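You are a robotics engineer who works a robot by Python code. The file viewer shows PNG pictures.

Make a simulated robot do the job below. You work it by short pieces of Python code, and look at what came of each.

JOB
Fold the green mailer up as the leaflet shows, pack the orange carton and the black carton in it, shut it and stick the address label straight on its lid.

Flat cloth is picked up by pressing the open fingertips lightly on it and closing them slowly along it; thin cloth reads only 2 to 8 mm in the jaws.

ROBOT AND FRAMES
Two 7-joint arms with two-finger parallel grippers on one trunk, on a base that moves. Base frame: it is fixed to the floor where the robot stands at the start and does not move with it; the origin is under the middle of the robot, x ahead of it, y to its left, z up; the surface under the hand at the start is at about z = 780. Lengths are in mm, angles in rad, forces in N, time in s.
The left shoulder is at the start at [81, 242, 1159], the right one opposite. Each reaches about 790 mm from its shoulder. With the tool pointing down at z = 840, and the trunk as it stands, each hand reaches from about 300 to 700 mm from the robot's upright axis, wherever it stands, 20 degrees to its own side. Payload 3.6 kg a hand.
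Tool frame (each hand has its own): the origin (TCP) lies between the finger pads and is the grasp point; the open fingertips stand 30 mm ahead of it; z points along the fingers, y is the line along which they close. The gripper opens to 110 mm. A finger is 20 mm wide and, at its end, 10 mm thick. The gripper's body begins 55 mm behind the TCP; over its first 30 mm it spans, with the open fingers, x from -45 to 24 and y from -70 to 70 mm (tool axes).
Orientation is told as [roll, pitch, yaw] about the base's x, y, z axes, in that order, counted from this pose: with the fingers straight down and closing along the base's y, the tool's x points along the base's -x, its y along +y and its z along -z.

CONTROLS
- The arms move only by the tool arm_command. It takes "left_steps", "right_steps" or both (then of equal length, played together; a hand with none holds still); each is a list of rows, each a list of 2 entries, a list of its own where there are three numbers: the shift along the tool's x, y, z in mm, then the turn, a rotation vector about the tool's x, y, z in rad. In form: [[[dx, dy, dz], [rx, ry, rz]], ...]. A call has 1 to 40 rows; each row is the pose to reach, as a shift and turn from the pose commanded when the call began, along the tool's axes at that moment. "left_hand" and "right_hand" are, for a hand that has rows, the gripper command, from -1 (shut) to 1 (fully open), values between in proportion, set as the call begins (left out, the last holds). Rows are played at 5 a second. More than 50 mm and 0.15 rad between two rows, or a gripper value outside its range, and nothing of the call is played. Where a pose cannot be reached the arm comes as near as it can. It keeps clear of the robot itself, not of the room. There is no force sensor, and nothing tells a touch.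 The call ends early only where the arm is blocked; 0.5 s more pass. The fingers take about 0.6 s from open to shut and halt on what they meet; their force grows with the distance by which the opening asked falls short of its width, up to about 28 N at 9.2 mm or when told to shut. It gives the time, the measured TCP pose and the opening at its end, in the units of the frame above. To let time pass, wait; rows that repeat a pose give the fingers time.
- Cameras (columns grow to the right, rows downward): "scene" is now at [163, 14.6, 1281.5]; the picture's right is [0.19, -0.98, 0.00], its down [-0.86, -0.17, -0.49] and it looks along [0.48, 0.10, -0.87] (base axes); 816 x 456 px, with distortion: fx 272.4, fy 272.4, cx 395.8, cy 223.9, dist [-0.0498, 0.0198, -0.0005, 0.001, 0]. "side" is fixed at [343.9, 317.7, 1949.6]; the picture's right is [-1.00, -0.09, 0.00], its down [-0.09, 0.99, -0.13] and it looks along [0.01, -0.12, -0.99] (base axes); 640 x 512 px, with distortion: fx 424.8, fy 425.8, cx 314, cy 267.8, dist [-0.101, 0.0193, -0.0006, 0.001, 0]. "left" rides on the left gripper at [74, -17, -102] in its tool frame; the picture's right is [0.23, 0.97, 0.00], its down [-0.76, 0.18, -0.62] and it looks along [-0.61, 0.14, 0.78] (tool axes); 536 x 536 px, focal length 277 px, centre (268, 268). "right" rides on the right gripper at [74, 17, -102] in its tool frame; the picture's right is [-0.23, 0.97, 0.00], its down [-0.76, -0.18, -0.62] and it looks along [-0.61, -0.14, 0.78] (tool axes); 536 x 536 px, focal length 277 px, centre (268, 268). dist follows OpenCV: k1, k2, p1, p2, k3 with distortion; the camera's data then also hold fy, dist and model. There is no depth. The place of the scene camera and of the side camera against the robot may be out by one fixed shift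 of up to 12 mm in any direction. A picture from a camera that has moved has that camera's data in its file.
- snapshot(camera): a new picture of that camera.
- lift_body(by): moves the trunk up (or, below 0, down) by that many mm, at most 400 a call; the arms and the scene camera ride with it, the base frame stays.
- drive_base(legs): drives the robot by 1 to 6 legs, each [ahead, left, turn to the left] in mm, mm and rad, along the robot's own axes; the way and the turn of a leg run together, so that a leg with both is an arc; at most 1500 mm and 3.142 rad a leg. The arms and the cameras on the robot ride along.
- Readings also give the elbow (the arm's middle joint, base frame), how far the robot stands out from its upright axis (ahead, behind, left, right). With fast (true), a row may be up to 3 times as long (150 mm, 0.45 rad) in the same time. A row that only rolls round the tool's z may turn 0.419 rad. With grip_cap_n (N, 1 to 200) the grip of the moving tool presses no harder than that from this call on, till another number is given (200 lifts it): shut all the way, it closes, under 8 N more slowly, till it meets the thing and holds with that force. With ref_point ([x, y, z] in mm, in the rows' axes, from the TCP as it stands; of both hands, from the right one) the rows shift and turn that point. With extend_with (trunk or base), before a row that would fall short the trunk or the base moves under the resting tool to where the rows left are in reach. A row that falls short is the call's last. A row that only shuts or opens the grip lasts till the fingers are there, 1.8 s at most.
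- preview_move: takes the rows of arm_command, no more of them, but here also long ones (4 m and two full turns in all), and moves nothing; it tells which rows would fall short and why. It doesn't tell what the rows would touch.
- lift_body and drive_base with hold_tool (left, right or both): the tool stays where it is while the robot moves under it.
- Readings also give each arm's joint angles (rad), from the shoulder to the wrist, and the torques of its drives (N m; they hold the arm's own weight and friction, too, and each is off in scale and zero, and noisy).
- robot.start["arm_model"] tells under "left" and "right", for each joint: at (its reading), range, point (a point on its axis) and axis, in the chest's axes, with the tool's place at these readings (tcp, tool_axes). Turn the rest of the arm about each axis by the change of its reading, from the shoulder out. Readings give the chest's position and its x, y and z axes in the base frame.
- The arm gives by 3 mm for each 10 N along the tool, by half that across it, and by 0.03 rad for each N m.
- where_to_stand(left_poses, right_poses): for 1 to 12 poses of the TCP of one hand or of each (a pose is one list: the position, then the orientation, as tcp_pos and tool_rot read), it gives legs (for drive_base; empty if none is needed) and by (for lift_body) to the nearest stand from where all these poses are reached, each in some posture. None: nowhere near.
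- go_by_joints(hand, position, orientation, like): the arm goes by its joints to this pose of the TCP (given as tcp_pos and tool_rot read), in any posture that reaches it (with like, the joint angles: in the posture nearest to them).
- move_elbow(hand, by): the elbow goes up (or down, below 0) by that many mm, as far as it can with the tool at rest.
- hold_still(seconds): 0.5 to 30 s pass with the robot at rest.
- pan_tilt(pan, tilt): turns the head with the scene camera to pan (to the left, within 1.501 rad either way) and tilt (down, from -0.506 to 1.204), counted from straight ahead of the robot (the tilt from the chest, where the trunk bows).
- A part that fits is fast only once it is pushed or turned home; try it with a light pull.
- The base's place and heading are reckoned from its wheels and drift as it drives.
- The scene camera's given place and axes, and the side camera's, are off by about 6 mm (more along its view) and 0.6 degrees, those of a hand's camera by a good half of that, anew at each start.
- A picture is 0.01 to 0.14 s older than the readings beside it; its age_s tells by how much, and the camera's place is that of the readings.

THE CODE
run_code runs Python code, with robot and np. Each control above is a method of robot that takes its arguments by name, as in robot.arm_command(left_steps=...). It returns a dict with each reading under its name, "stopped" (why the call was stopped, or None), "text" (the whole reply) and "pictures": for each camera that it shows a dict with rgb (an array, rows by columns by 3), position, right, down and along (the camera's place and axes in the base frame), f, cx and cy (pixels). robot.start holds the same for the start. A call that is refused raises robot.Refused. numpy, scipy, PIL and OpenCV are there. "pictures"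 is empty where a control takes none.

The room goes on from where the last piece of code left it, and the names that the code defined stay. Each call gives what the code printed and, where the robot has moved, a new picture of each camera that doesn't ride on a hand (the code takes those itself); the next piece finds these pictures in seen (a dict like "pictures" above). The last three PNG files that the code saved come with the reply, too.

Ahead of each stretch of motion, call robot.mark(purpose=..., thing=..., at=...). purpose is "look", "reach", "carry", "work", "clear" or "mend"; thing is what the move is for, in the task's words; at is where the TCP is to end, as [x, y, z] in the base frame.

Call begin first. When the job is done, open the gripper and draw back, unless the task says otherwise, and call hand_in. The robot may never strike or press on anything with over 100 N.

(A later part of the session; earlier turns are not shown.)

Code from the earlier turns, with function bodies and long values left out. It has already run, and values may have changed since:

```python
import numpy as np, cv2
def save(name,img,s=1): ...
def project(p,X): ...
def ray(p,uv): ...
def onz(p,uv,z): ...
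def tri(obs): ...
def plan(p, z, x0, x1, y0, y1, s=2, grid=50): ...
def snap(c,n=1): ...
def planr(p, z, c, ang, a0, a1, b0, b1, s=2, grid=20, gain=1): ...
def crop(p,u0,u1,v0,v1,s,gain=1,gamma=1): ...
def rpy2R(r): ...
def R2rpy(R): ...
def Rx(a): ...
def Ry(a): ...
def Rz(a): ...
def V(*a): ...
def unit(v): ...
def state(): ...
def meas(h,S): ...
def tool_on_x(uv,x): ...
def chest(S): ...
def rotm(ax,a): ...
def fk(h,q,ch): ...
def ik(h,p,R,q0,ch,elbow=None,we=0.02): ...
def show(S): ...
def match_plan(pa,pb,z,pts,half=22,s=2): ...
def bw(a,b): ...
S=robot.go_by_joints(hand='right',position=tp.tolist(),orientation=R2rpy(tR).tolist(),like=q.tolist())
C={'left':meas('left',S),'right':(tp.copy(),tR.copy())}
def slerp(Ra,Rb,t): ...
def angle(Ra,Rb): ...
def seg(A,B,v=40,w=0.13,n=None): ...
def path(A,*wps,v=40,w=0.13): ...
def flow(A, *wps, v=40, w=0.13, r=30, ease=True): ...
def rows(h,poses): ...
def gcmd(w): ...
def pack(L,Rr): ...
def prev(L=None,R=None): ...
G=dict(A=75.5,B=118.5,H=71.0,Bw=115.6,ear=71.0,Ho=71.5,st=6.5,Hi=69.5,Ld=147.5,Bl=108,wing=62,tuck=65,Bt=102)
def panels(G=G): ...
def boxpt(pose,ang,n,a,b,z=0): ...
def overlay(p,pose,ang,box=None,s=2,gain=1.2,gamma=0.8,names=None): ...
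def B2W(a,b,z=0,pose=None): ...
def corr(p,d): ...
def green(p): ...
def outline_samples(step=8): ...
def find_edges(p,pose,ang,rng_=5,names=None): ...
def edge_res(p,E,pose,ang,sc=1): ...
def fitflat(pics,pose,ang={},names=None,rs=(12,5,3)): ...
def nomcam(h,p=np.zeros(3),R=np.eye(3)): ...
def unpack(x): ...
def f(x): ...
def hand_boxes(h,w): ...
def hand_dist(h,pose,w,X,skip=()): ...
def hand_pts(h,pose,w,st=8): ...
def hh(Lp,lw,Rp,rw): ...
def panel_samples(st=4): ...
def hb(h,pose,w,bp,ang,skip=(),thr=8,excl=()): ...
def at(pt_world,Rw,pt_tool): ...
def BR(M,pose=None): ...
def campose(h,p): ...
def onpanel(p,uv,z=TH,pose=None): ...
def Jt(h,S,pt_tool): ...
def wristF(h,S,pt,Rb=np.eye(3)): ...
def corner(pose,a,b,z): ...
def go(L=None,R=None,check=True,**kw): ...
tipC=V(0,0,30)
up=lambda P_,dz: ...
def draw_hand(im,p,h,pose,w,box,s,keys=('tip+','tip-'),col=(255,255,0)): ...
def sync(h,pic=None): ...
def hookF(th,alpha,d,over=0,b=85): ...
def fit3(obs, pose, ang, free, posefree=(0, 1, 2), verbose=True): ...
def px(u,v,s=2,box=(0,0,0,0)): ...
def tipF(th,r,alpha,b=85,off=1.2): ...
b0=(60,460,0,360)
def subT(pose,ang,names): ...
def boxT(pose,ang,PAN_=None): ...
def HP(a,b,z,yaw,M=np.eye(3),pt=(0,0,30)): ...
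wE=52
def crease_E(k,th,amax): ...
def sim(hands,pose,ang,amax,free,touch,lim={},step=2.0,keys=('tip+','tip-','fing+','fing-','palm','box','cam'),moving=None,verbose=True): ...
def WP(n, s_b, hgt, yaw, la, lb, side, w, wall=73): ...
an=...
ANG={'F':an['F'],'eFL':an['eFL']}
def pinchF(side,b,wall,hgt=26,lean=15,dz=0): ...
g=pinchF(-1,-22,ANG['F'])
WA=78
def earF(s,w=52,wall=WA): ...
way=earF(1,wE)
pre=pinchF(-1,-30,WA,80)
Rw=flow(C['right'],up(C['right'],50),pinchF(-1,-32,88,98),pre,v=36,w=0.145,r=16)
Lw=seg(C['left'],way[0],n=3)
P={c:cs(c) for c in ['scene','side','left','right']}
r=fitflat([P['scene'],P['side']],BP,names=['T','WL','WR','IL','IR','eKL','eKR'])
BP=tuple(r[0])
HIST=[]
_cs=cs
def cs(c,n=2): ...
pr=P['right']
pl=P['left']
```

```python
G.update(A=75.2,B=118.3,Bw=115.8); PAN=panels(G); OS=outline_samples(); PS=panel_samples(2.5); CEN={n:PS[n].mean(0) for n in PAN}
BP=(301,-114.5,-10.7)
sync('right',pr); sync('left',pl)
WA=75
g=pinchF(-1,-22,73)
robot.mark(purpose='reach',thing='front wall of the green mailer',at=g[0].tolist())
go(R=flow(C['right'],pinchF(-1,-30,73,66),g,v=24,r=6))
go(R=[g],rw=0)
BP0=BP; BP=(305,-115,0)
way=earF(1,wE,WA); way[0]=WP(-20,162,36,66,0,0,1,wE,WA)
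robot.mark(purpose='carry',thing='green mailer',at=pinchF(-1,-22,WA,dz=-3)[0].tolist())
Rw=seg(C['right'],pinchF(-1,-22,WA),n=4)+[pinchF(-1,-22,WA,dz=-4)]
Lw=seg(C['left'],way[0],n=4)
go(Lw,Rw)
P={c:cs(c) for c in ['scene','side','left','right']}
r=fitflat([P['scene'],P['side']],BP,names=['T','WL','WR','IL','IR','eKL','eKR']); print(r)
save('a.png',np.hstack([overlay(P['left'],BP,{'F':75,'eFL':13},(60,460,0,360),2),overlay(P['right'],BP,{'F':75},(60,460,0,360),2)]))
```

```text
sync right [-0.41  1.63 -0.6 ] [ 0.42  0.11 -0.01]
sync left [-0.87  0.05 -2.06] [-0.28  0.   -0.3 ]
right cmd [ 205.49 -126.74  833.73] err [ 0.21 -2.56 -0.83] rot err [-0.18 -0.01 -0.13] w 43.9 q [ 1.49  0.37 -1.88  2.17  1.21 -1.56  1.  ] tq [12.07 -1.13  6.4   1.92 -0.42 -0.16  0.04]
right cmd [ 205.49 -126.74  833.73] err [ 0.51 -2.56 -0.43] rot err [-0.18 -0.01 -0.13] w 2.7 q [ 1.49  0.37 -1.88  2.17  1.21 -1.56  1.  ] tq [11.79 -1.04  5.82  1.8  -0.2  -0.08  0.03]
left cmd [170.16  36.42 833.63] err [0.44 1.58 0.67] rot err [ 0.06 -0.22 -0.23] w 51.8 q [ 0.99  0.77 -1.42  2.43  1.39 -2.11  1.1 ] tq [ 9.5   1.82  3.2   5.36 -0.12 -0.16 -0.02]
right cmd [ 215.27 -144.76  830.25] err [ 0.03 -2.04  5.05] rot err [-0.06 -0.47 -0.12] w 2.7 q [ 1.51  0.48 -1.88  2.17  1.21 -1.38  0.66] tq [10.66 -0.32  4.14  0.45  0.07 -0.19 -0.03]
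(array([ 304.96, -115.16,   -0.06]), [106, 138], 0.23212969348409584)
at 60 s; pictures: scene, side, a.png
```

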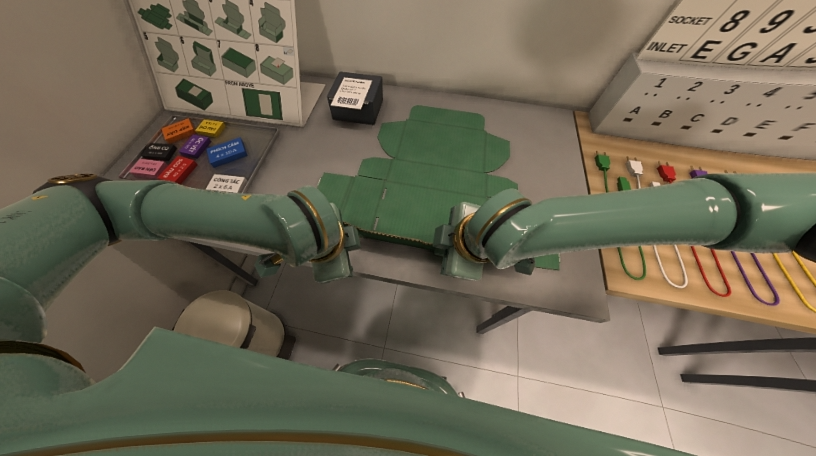

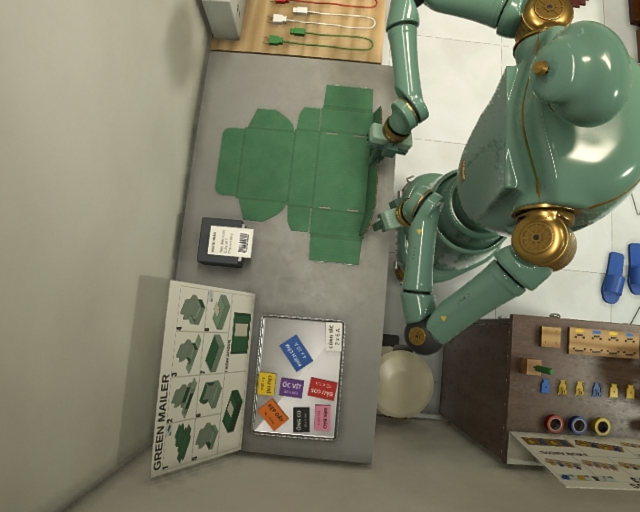

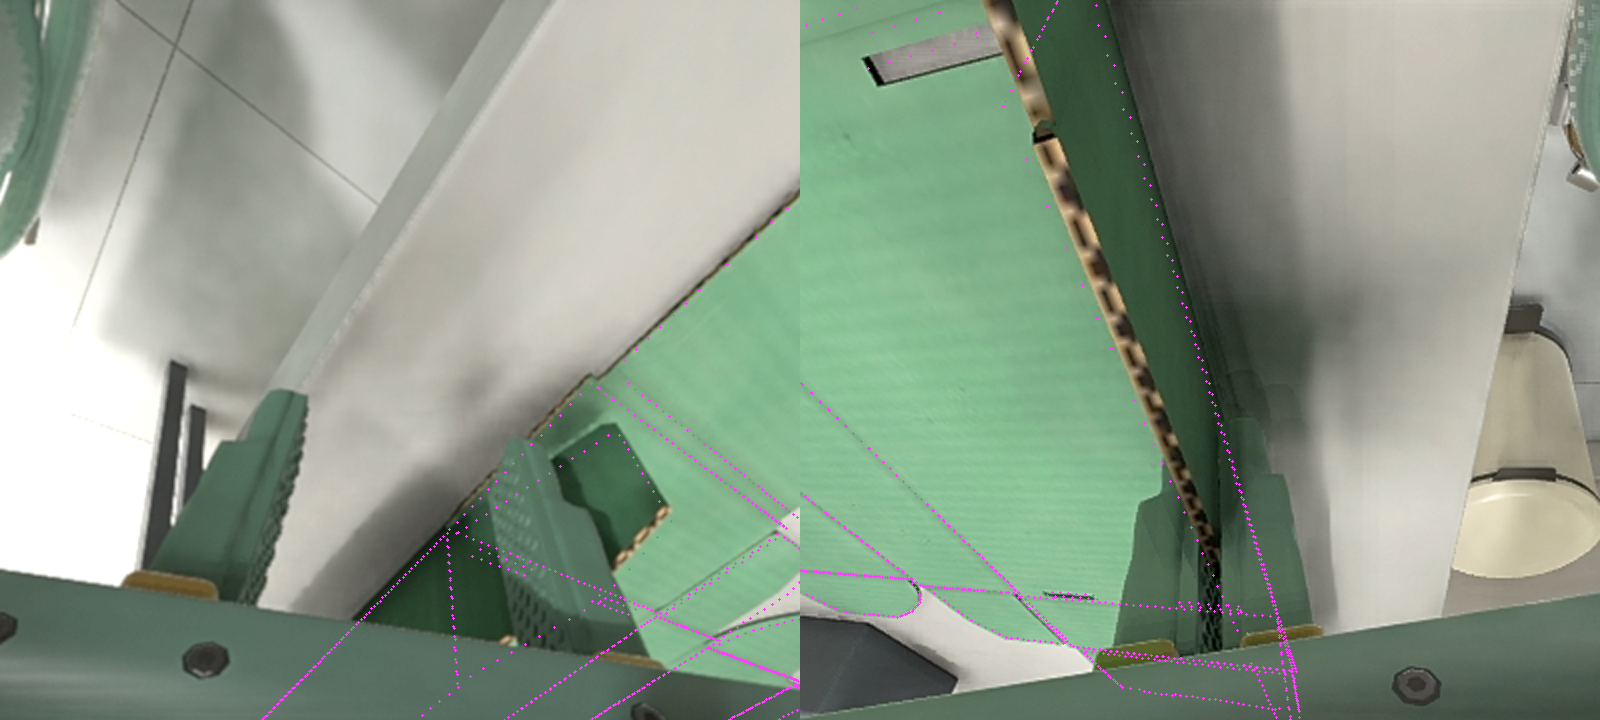

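```python
def earF(s,w=52,wall=WA):
    pts=[(-20,162,36,66),(-4,162,36,66),(14,158,36,64),(29,147,36,62),(38,133,36,62),(40,116,35,68),(37,101,34,77),(33,90,32,86),(29,84,30,90)]
    return [WP(n,b,hgt,y,0,0,s,w,wall) for n,b,hgt,y in pts]
way=earF(1,wE,WA)
o,am=sim({'left':[(p,wE) for p in way]+[(way[-1],13)]},BP,{'F':75,'eFL':15},{'F':144},['eFL'],['F','eFL'])
print([hh(p,wE,C['right'],3) for p in way[-3:]])
robot.mark(purpose='work',thing='front left ear of the green mailer',at=way[-1][0].tolist())
go(flow(C['left'],*way[1:],v=18,w=0.12,r=4))
pa=cs('left',1)
save('a.png',overlay(pa,BP,{'F':75,'eFL':143},(60,460,0,360),3,names=['F','eFL','base']))
```

```text
1 {'eFL': 13} [('eFL', 'l:tip+', 2.3, [-141.0, 158.0]), ('eFL', 'l:fing+', 8.8, [-141.0, 160.0])]
2 {'eFL': 37} [('eFL', 'l:fing+', 2.3, [-141.0, 162.0])]
3 {'eFL': 59} [('eFL', 'l:tip+', 1.4, [-112.0, 166.0]), ('eFL', 'l:fing+', 0.6, [-141.0, 162.0])]
4 {'eFL': 78} [('eFL', 'l:tip+', 8.7, [-129.0, 161.0]), ('eFL', 'l:fing+', 8.8, [-141.0, 160.0])]
5 {'eFL': 103} [('eFL', 'l:tip+', 0.7, [-112.0, 161.0]), ('eFL', 'l:fing+', 1.5, [-141.0, 160.0])]
6 {'eFL': 124} [('eFL', 'l:fing+', 2.0, [-141.0, 162.0])]
7 {'eFL': 138} [('eFL', 'l:tip+', 0.4, [-109.0, 166.0]), ('eFL', 'l:fing+', 2.0, [-140.0, 164.0])]
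8 {'eFL': 147} [('eFL', 'l:tip+', 0.7, [-117.0, 166.0]), ('eFL', 'l:fing+', 1.5, [-139.0, 166.0])]
9 {'eFL': 169} [('eFL', 'l:tip+', 1.2, [-132.0, 158.0]), ('eFL', 'l:fing+', 1.2, [-139.0, 158.0])]
[(46.1, 'box'), (42.0, 'box'), (39.5, 'box')]
left cmd [216.87 -31.   839.93] err [-2.17  1.2   1.67] rot err [ 0.   -0.18  0.16] w 51.9 q [ 1.12  0.52 -1.44  2.2   1.5  -2.14  0.73] tq [12.36 -0.03  3.93  4.66 -0.09  0.   -0.01]
at 62 s; pictures: scene, side, a.png
```

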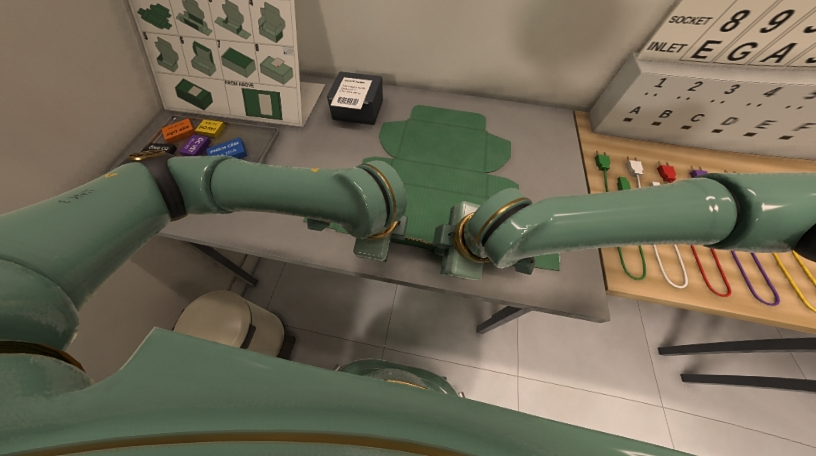

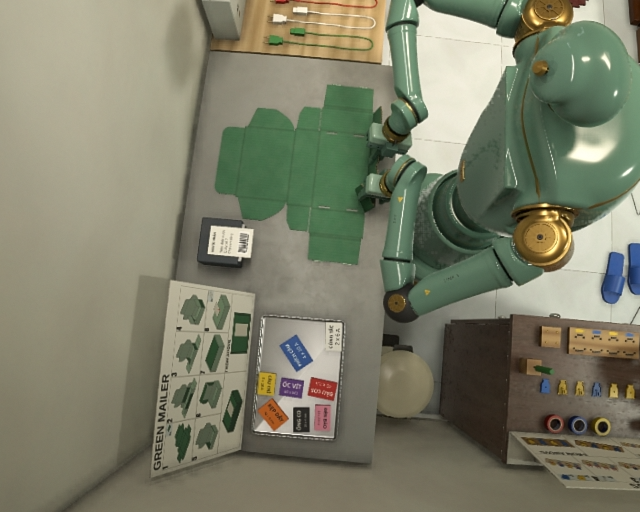

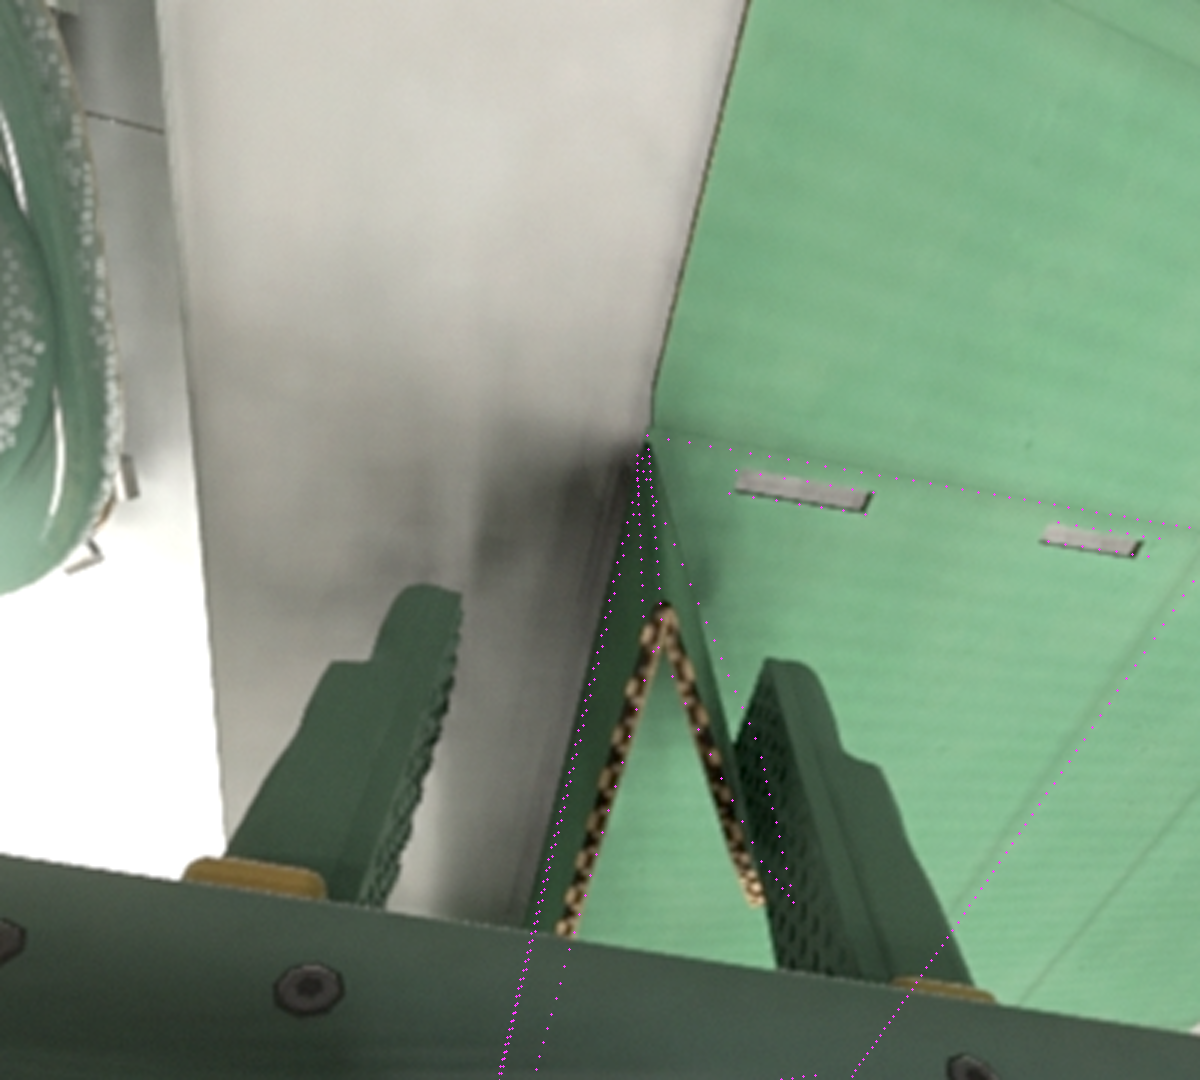

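```python
robot.mark(purpose='work',thing='front left ear of the green mailer',at=C['left'][0].tolist())
go([C['left']],lw=0)
Lh=up(C['left'],-5)
wayR=earF(-1,wE,WA); wayR[0]=WP(-23,162,36,66,0,0,-1,wE,WA)
Rw=flow(C['right'],pinchF(-1,-60,WA,84,8),WP(-23,150,88,70,0,0,-1,wE,WA),wayR[0],v=38,r=14)
print([hb('right',p,wE,BP,{'F':75},thr=5) for p in Rw])
prev([Lh],[C['right']]+Rw+flow(wayR[0],*wayR[1:],v=18,w=0.12,r=4))
robot.mark(purpose='reach',thing='front right ear of the green mailer',at=wayR[0][0].tolist())
go([Lh],[up(C['right'],4)]+Rw,rw=wE)
pr=sync('right')
save('a.png',np.hstack([overlay(cs('left',1),BP,{'F':75,'eFL':179},(60,460,0,360),2,names=['F','eFL','base']),overlay(pr,BP,{'F':75},(60,460,0,360),2,names=['F','eFR','base','OR'])]))
```

```text
left cmd [216.87 -31.   839.93] err [0.13 0.9  2.67] rot err [-0.06 -0.41  0.22] w 7.9 q [ 1.12  0.52 -1.44  2.2   1.49 -2.14  0.73] tq [10.1   0.24  2.96  5.27  0.23  0.1  -0.02]
[[], [], [], [], [], [], [('eFR', 'fing-', 4.7)]]
PREVIEW 1 17 right hand would fall short: row 6 (row 6: joint 4 at its end (1 is at the shoulder); short by 11.0 mm and 0.035 rad; another posture of the arm reaches the last pose; with extend_with the robot looks for a place from which the rows are in reach)
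PREVIEW right hand would fall short: row 6 (row 6: joint 4 at its end (1 is at the shoulder); short by 11.0 mm and 0.035 rad; another posture of the arm reaches the last pose; with extend_with the robot looks for a place from which the rows are in reach)
Traceback (most recent call last):
  File "code50", line 10, in <module>
    go([Lh],[up(C['right'],4)]+Rw,rw=wE)
    ~~^^^^^^^^^^^^^^^^^^^^^^^^^^^^^^^^^^
  File "code29", line 9, in go
    print('PREVIEW',r['text'][:700]); raise RuntimeError('not in reach')
                                      ^^^^^^^^^^^^^^^^^^^^^^^^^^^^^^^^^^
RuntimeError: not in reach
at 63 s; pictures: scene, side
```

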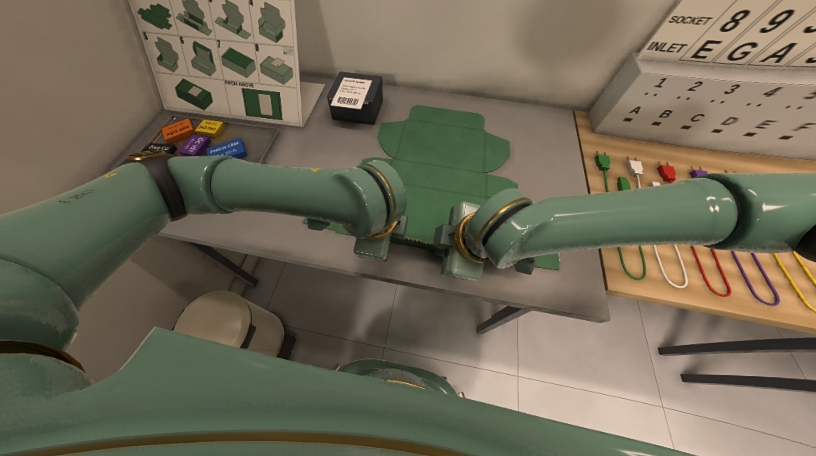

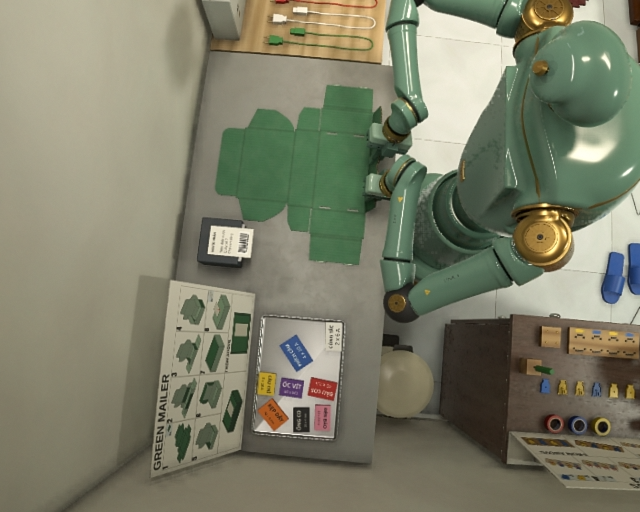

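```python
wayR[0]=WP(-24,162,38,66,-4,0,-1,wE,WA)
Rw=flow(C['right'],pinchF(-1,-60,WA,84,8),WP(-22,150,88,72,-12,0,-1,wE,WA),wayR[0],v=38,r=14)
print([hb('right',p,wE,BP,{'F':75},thr=5) for p in Rw])
go([Lh],[up(C['right'],4)]+Rw,rw=wE)
pr=sync('right')
save('a.png',np.hstack([overlay(cs('left',1),BP,{'F':75,'eFL':179},(60,460,0,360),2,names=['F','eFL','base']),overlay(pr,BP,{'F':75},(60,460,0,360),2,names=['F','eFR','base','OR'])]))
```

```text
[[], [], [], [], [], [], [('eFR', 'fing-', 3.7)]]
left cmd [216.87 -31.   834.93] err [-0.37  0.9   7.47] rot err [-0.34 -0.81  0.33] w 8.0 q [ 1.12  0.52 -1.44  2.2   1.48 -2.14  0.73] tq [ 7.04  0.76  1.64  2.59  0.4   0.65 -0.13]
right cmd [ 167.44 -266.42  836.61] err [-0.34 -1.18  0.29] rot err [-0.04  0.   -0.1 ] w 51.7 q [ 1.62  0.71 -2.03  2.41  1.37 -1.6   1.16] tq [11.02 -0.13  5.32  1.64 -0.2  -0.08  0.02]
sync right [-1.33 -1.36 -0.17] [-0.05 -0.07 -0.12]
at 66 s; pictures: scene, side, a.png
```

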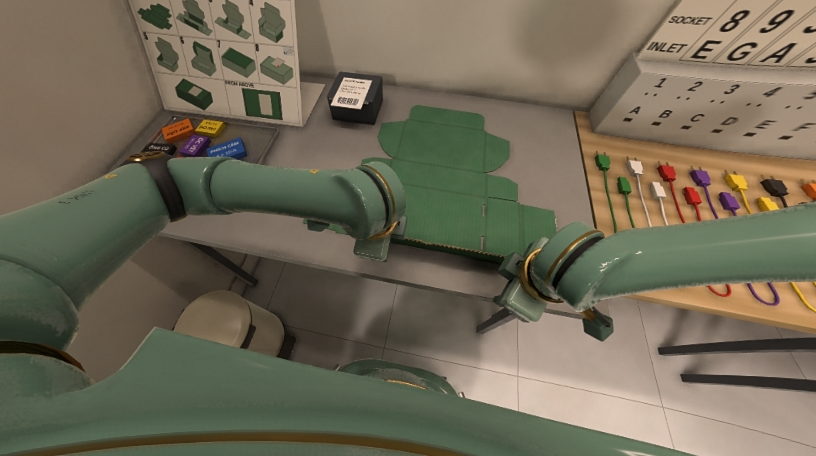

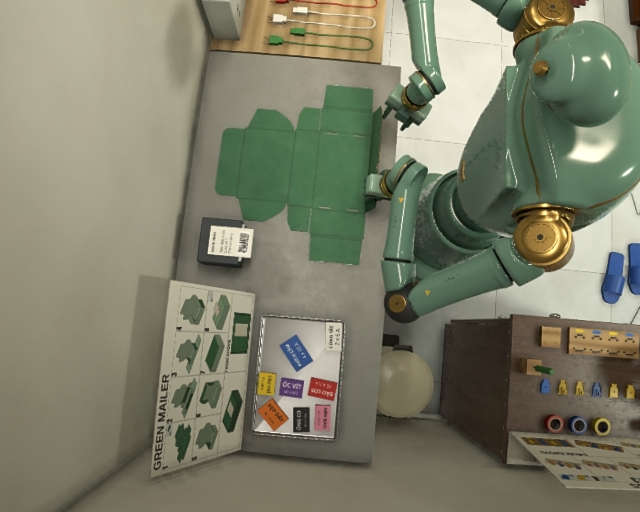

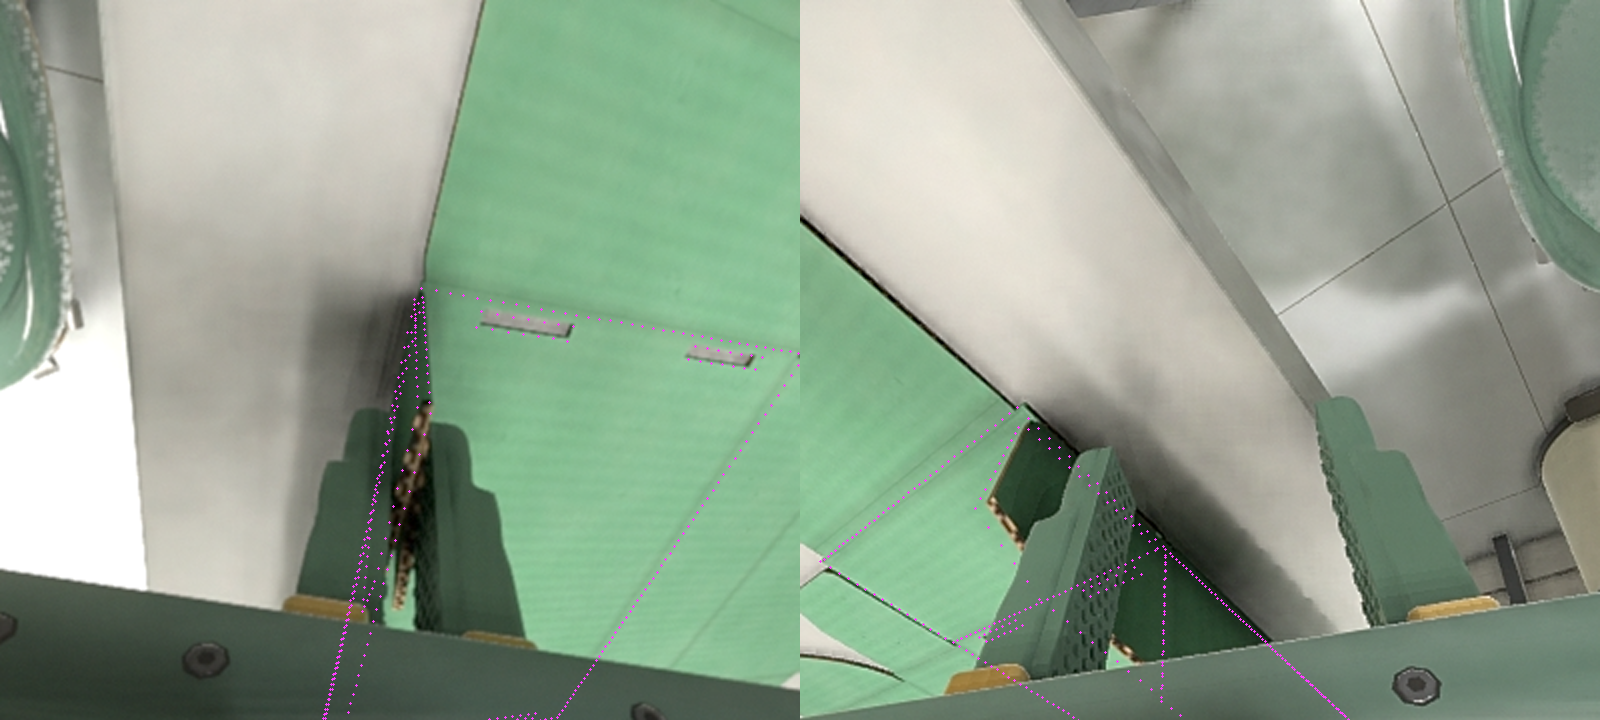

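```python
robot.mark(purpose='work',thing='front right ear of the green mailer',at=wayR[-1][0].tolist())
wayR[-1]=WP(28,84,30,90,0,0,-1,wE,WA)
go(R=flow(C['right'],*wayR[1:],v=18,w=0.12,r=4))
pa=cs('right',1)
P={c:cs(c) for c in ['scene','side']}
r=fitflat([P['scene'],P['side']],BP,names=['T','WL','WR','IL','IR','eKL','eKR']); print(r)
save('a.png',overlay(pa,BP,{'F':75,'eFR':147},(60,460,0,360),3,names=['F','eFR','base']))
```

```text
right cmd [ 215.9  -199.    839.67] err [ 2.6  -0.7   1.33] rot err [-0.06 -0.3   0.01] w 51.9 q [ 1.65  0.46 -1.98  2.19  1.44 -1.59  0.77] tq [11.96 -1.05  6.01  1.37 -0.02 -0.13  0.04]
(array([ 305.1 , -114.88,    0.06]), [91, 138], 0.2328775817648546)
at 68 s; pictures: scene, side, a.png
```

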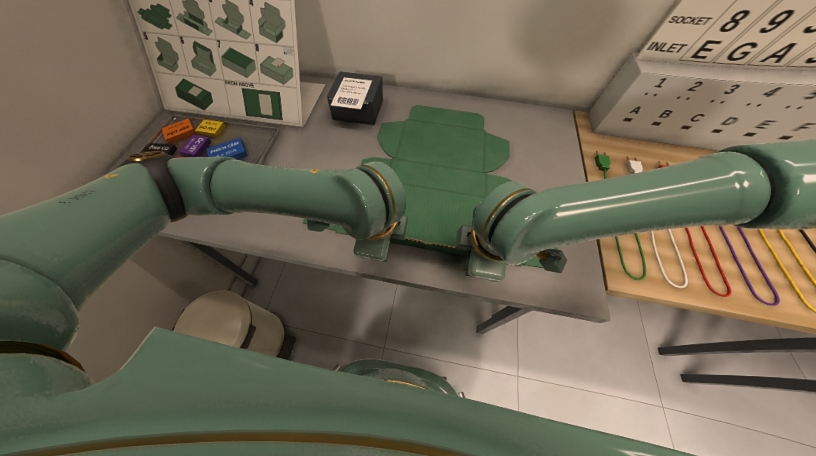

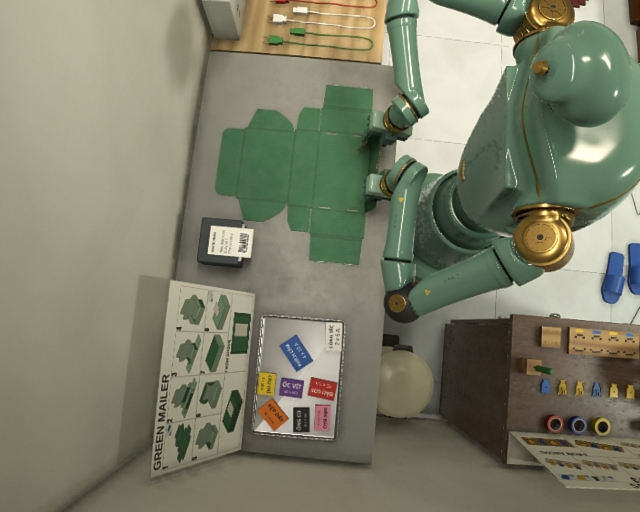

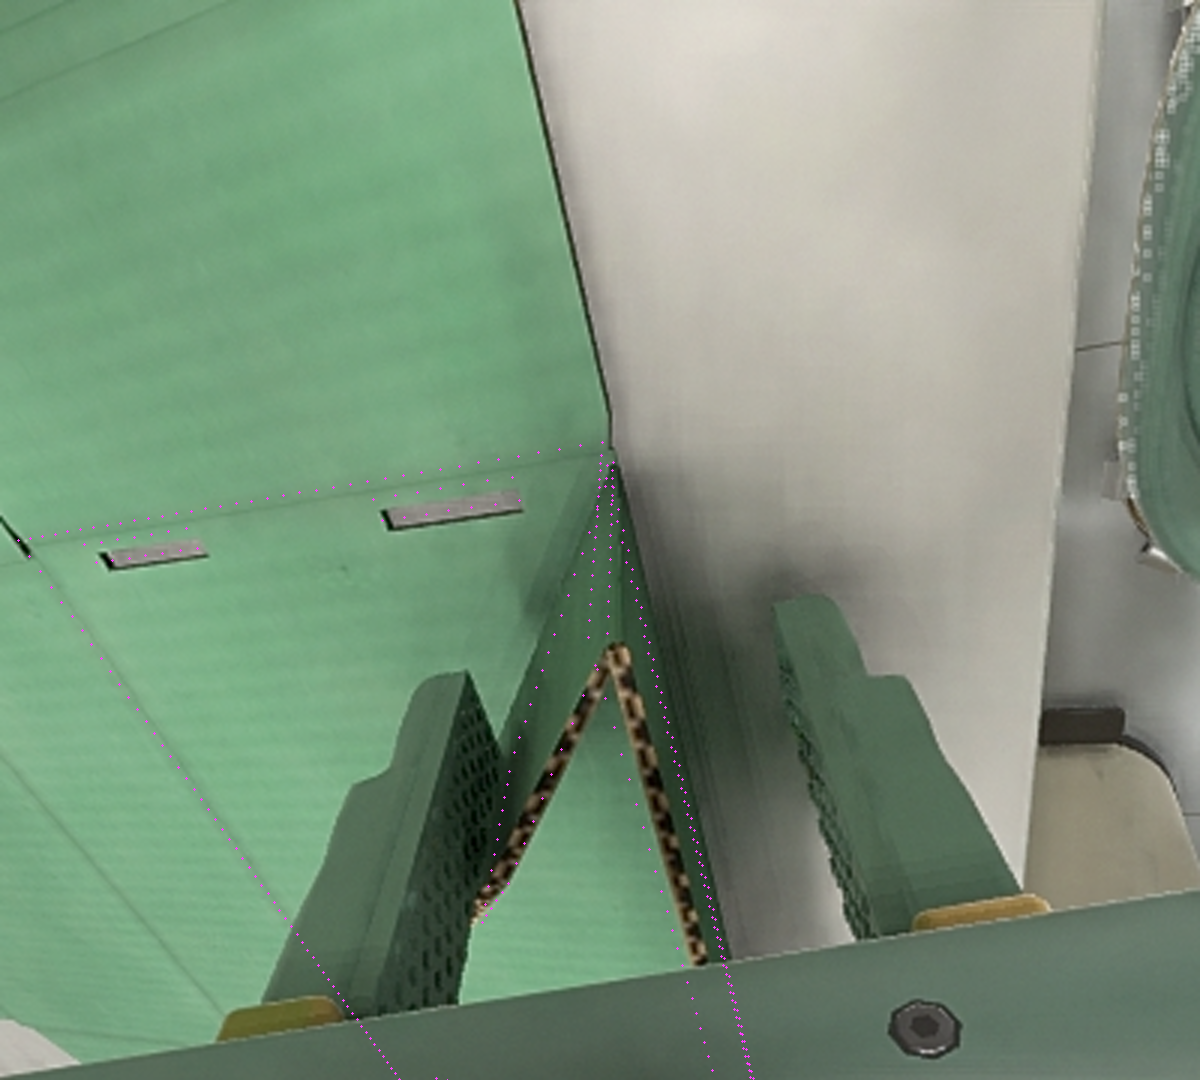

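```python
robot.mark(purpose='work',thing='front right ear of the green mailer',at=C['right'][0].tolist())
go(R=[WP(26,84,30,90,0,0,-1,wE,WA)],rw=0)
def earRel(s,w=40):
    pts=[(24,86,30,90),(32,100,32,88),(36,120,36,80),(34,142,44,76),(34,150,90,84)]
    return [WP(n,b,hgt,y,0,0,s,w,WA) for n,b,hgt,y in pts]
rel=earRel(1)
print([hb('left',p,40,BP,{'F':75},thr=3,excl=['eFL']) for p in flow(C['left'],*rel,v=10,r=4)])
robot.mark(purpose='clear',thing='front left ear of the green mailer',at=rel[-1][0].tolist())
go(flow(C['left'],*rel,v=24,r=6),lw=40)
pa=cs('left',1); P={c:cs(c) for c in ['scene','side']}
save('a.png',overlay(pa,BP,{'F':75,'eFL':87},(60,460,0,360),3,names=['F','eFL','base']))
```

```text
right cmd [ 213.97 -199.    839.16] err [ 2.03 -1.1   0.34] rot err [-0.12 -0.58 -0.22] w 8.0 q [ 1.65  0.46 -1.98  2.2   1.43 -1.6   0.79] tq [11.11 -2.06  5.65  2.03  0.13  0.23 -0.09]
[[], [], [], [('F', 'tip-', 1.1)], [('F', 'fing-', 1.1)], [('F', 'tip-', 2.6)], [], [], [], [], [], []]
left cmd [212.07  32.91 900.76] err [0.03 2.99 1.14] rot err [-0.18  0.06 -0.14] w 40.2 q [ 1.23  0.76 -1.33  2.39  1.71 -2.16  0.8 ] tq [11.83  1.6   4.06  3.11 -0.09 -0.06 -0.02]
at 70 s; pictures: scene, side, a.png
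```

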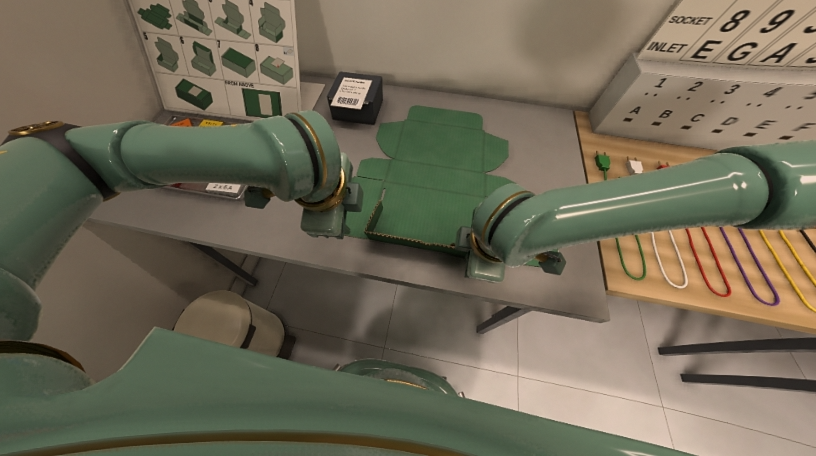

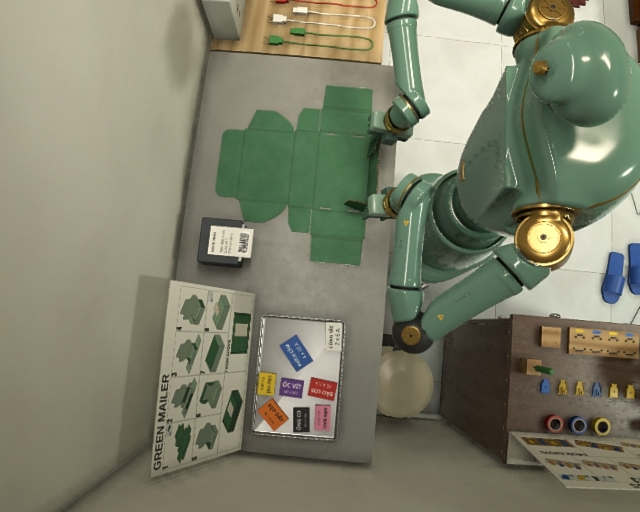

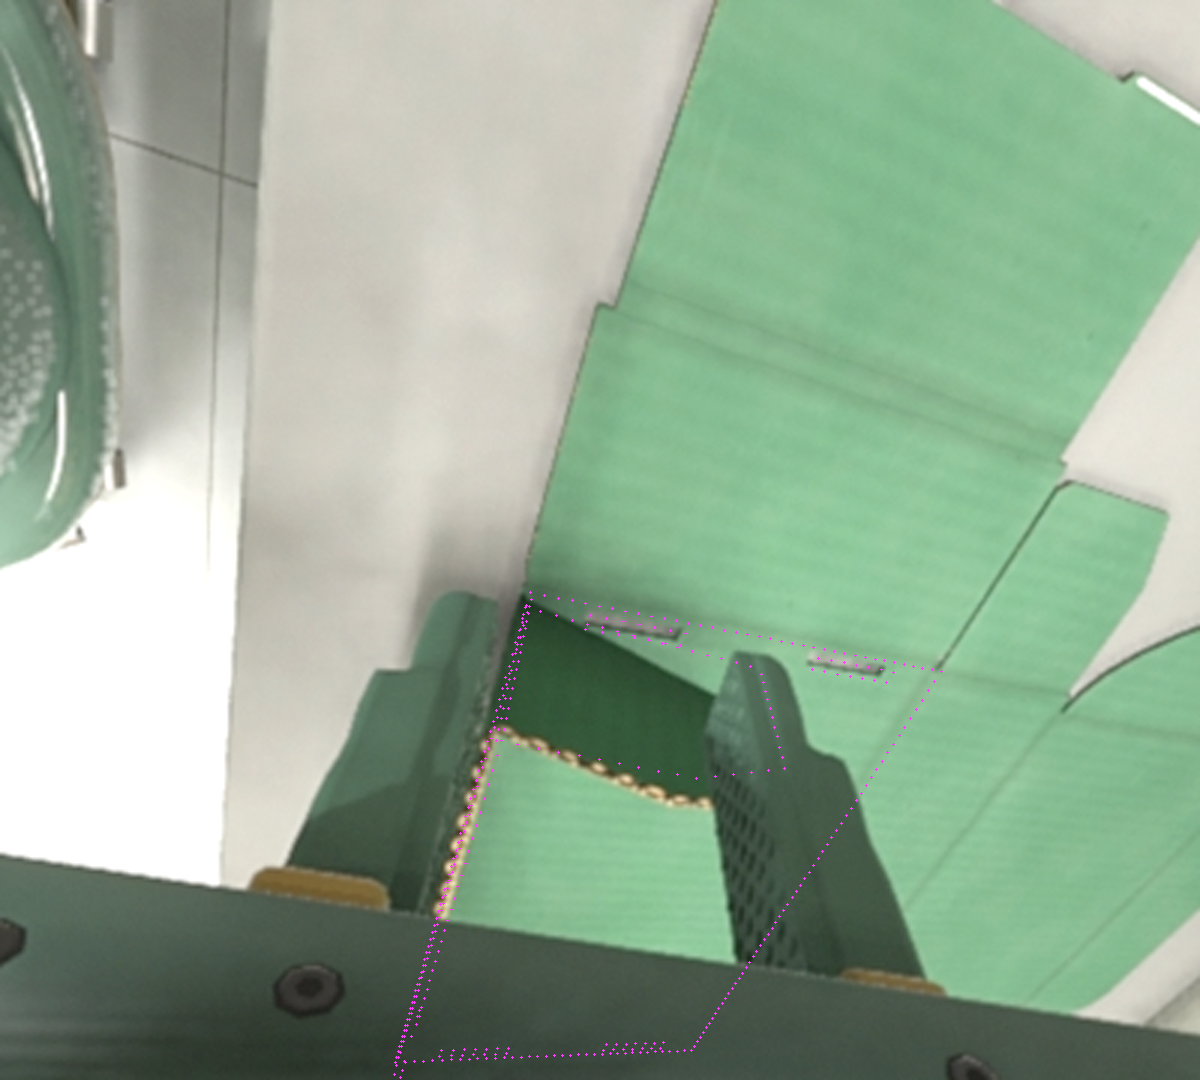

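```python
fit3([(pa,px(497,733,3,b0),'eFL',(-144.2,115.8,-1.2)),(pa,px(668,800,3,b0),'eFL',(-141.2,162,-1.2)),(pa,px(633,625,3,b0),'base',(-40.3,112.5)),(pa,px(846,664,3,b0),'base',(40.3,112.5))],BP,{'F':75,'eFL':95},['F','eFL'],posefree=(0,1))
sync('left',pa)
rel=earRel(-1); rel[2]=WP(34,120,36,80,0,0,-1,40,WA); rel[3]=WP(32,138,44,78,0,0,-1,40,WA); rel[4]=WP(34,140,100,88,-8,0,-1,40,WA)
rel[1]=WP(29,100,32,88,0,0,-1,40,WA)
def xE(s): return V(-10,0,30)   # leading edge of the shut fingers' side, hand yawed so that the camera is outside
def bite(s,a,b,z,lean=0): return at(B2W(a,s*b,z),BR(Rx(-s*lean)@Rz(-s*90)),xE(s))
Lpre=bite(1,106,193,14)
Lw=flow(C['left'],bite(1,60,193,70),Lpre,v=40,r=30)
Rw=flow(C['right'],*rel,v=24,r=6)
robot.mark(purpose='clear',thing='front right ear of the green mailer',at=rel[-1][0].tolist())
go(Lw,Rw,lw=2,rw=40)
P={c:cs(c) for c in ['scene','side','left','right']}
r=fitflat([P['scene'],P['side']],BP,names=['T','WL','WR','IL','IR','eKL','eKR']); print(r); BP=tuple(r[0])
save('a.png',np.hstack([overlay(P['left'],BP,{'F':75,'eFL':95},(60,460,0,360),2),overlay(P['right'],BP,{'F':75,'eFR':95},(60,460,0,360),2,names=['F','eFR','base'])]))
```

```text
[ 301.88 -113.43    0.  ] {'F': 77.0, 'eFL': 101.9} res [-0.5 -0.8  2.1  1.1 -1.5 -0.1  0.5  0.4]
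sync left [0.15 2.31 0.76] [-0.21 -0.01 -0.15]
left cmd [411.  88. 824.] err [-1.  -0.3 -0.5] rot err [0.11 0.   0.16] w 0.0 q [ 1.2   0.48 -1.11  1.28  1.7  -1.96 -0.25] tq [17.6   1.84  3.97  4.22 -0.08  0.05  0.04]
right cmd [ 212.96 -254.3   913.93] err [ 2.74 -1.2   0.67] rot err [-0.02 -0.17  0.11] w 39.6 q [ 1.85  0.7  -1.9   2.29  1.8  -1.58  0.56] tq [11.88 -1.7   6.14 -0.33 -0.16 -0.08  0.01]
(array([ 306.33, -119.18,    1.91]), [121, 103], 0.22565858237513525)
at 72 s; pictures: scene, side, a.png
```

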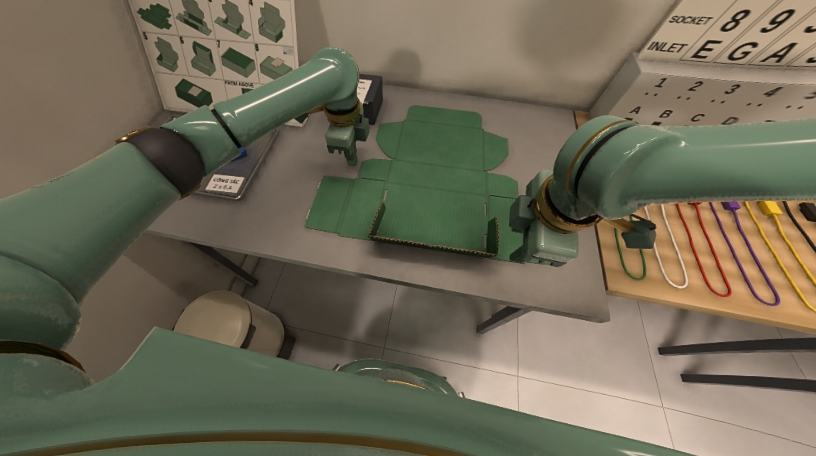

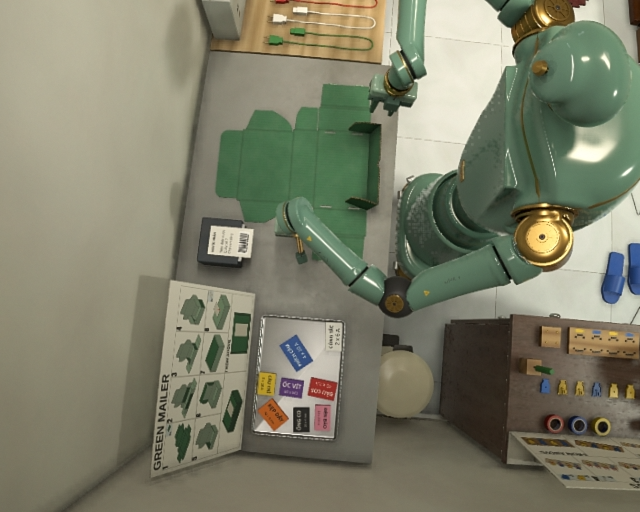

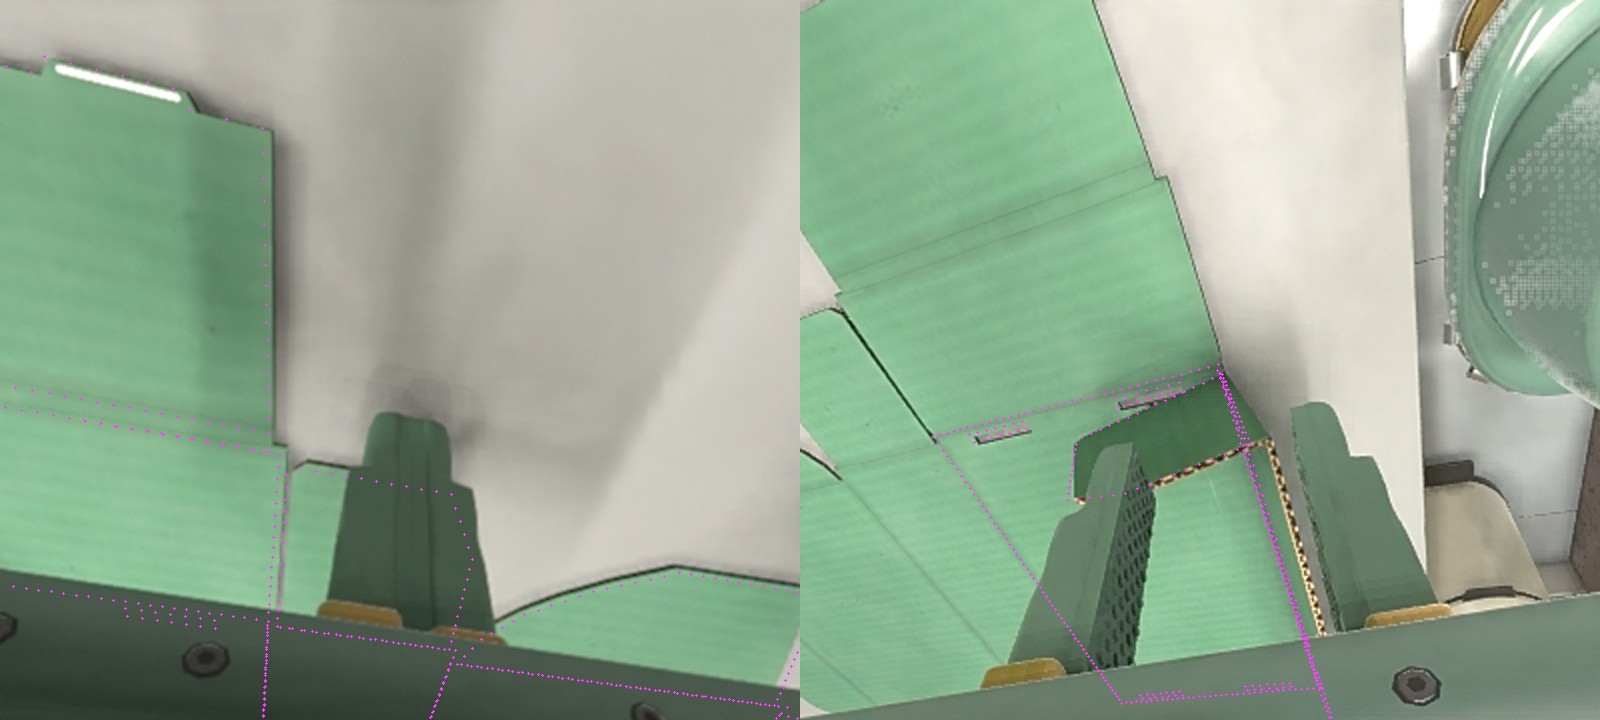

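```python
sync('left',P['left']); sync('right',P['right'])
BP=(306.8,-118.8,1.9); ANG={'F':69,'eFL':101,'eFR':97}
def holdB(s,a,b,z,lean=0): return at(B2W(a,s*b,z),BR(Rx(-s*lean)@Rz(-s*90)),tipC)
Rh=holdB(-1,5,38,-4)
Rw=flow(C['right'],holdB(-1,0,60,98),holdB(-1,5,38,60),holdB(-1,5,38,9),v=40,r=16)+[holdB(-1,5,38,2),Rh]
print([hb('right',p,110,BP,ANG,thr=5,excl=['base']) for p in Rw])
Lw=[C['left']]*3+[bite(1,106,192,6),bite(1,106,192,1),bite(1,106,192,-2.5)]
robot.mark(purpose='reach',thing='back left ear of the green mailer',at=Lw[-1][0].tolist())
go(Lw,Rw,rw=110)
P={c:cs(c) for c in ['scene','side','left']}
r=fitflat([P['scene'],P['side']],BP,names=['T','WL','WR','IL','IR','eKL','eKR']); print(r)
save('a.png',overlay(P['left'],BP,ANG,(160,380,140,320),5))
```

```text
sync left [-1.09  0.12 -0.52] [0.14 0.04 0.19]
sync right [ 2.3  -0.86  0.05] [ 0.01 -0.15  0.  ]
[[], [], [], [], [], [], [('K', 'tip-', 4.5)], [('K', 'tip-', 4.5)]]
left cmd [406.04  86.6  807.5 ] err [-1.24 -0.7   3.1 ] rot err [ 0.24 -0.28 -0.02] w 0.0 q [ 1.17  0.48 -1.11  1.28  1.66 -1.92 -0.24] tq [14.58  0.63  3.22  4.19  0.26  0.01  0.  ]
right cmd [ 313.06 -156.61  806.  ] err [0.24 1.11 7.9 ] rot err [ 0.06  0.06 -0.11] w 109.8 q [ 1.57  0.27 -1.84  1.53  1.84 -1.48  0.14] tq [ 8.29 -1.53  2.5  -0.33 -0.06  0.45  0.06]
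(array([ 306.57, -119.5 ,    1.91]), [101, 107], 0.31853962445795425)
at 74 s; pictures: scene, side, a.png
```

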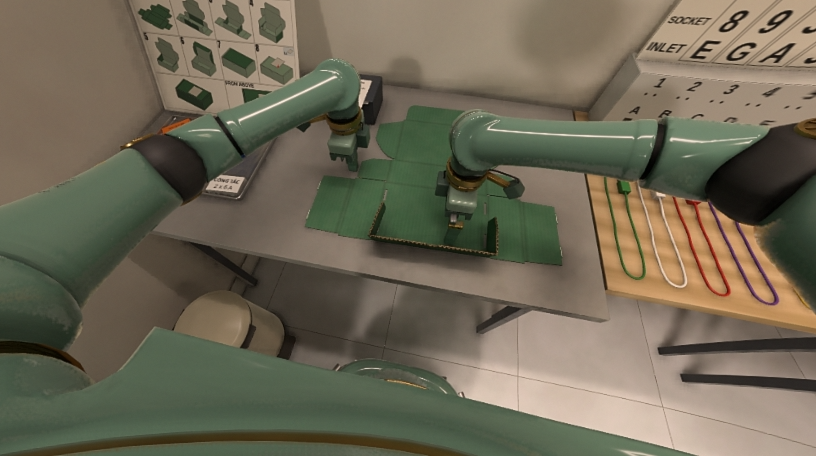

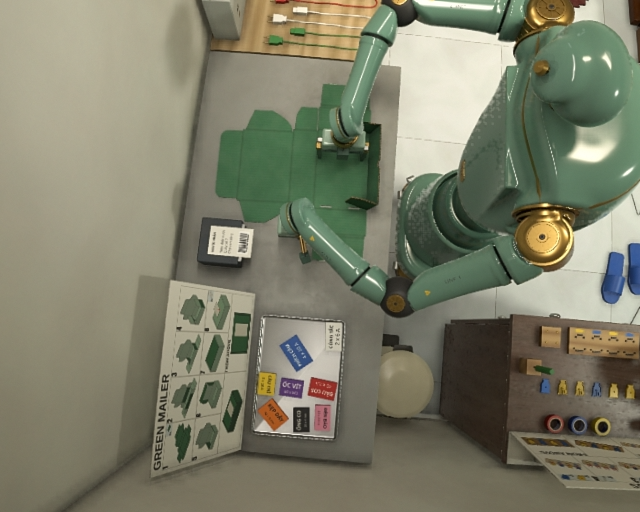

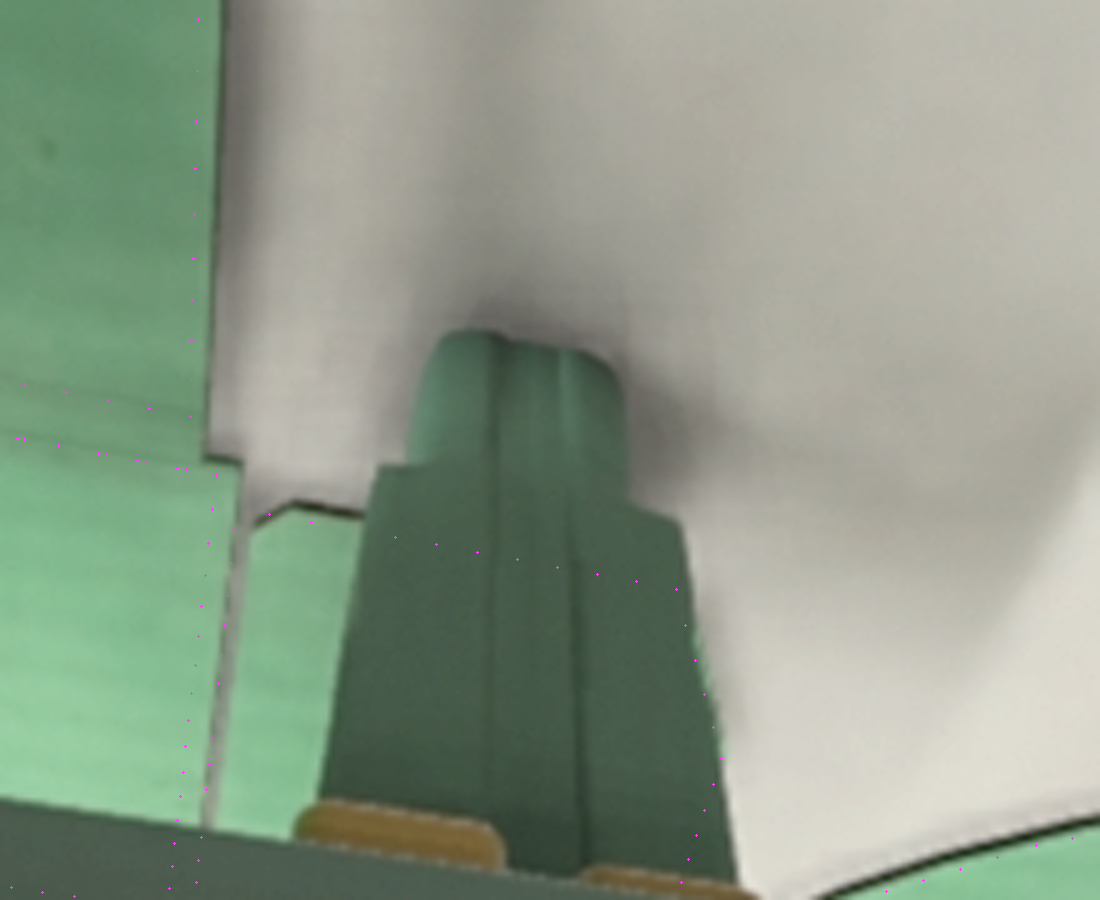

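```python
def earArc(s,th,r,a=106,hb_=115.8,lean=0):
    t=np.radians(th); return bite(s,a,hb_+r*np.cos(t),2.7+r*np.sin(t),lean)
Lw=[bite(1,106,186,-1.5),bite(1,106,180.5,-1.3),earArc(1,0,64.5),earArc(1,5,64.3),earArc(1,12,64)]
robot.mark(purpose='work',thing='back left ear of the green mailer',at=Lw[-1][0].tolist())
go(Lw)
pa=cs('left',1); print(wristF('left',S,xE(1)))
save('a.png',overlay(pa,BP,dict(ANG,eKL=12),(160,380,140,320),5))
save('b.png',crop(cs('scene'),300,440,110,220,8,1.3,0.8))
```

```text
left cmd [406.5   73.01 826.01] err [-1.5   3.69 -0.01] rot err [ 0.87 -0.2  -0.08] w 0.0 q [ 1.2   0.46 -1.12  1.29  1.7  -1.97 -0.18] tq [18.01 -3.18  4.4   7.64  1.18  1.58  0.05]
[ 1.24 -8.18]
at 75 s; pictures: scene, side, a.png, b.png
```

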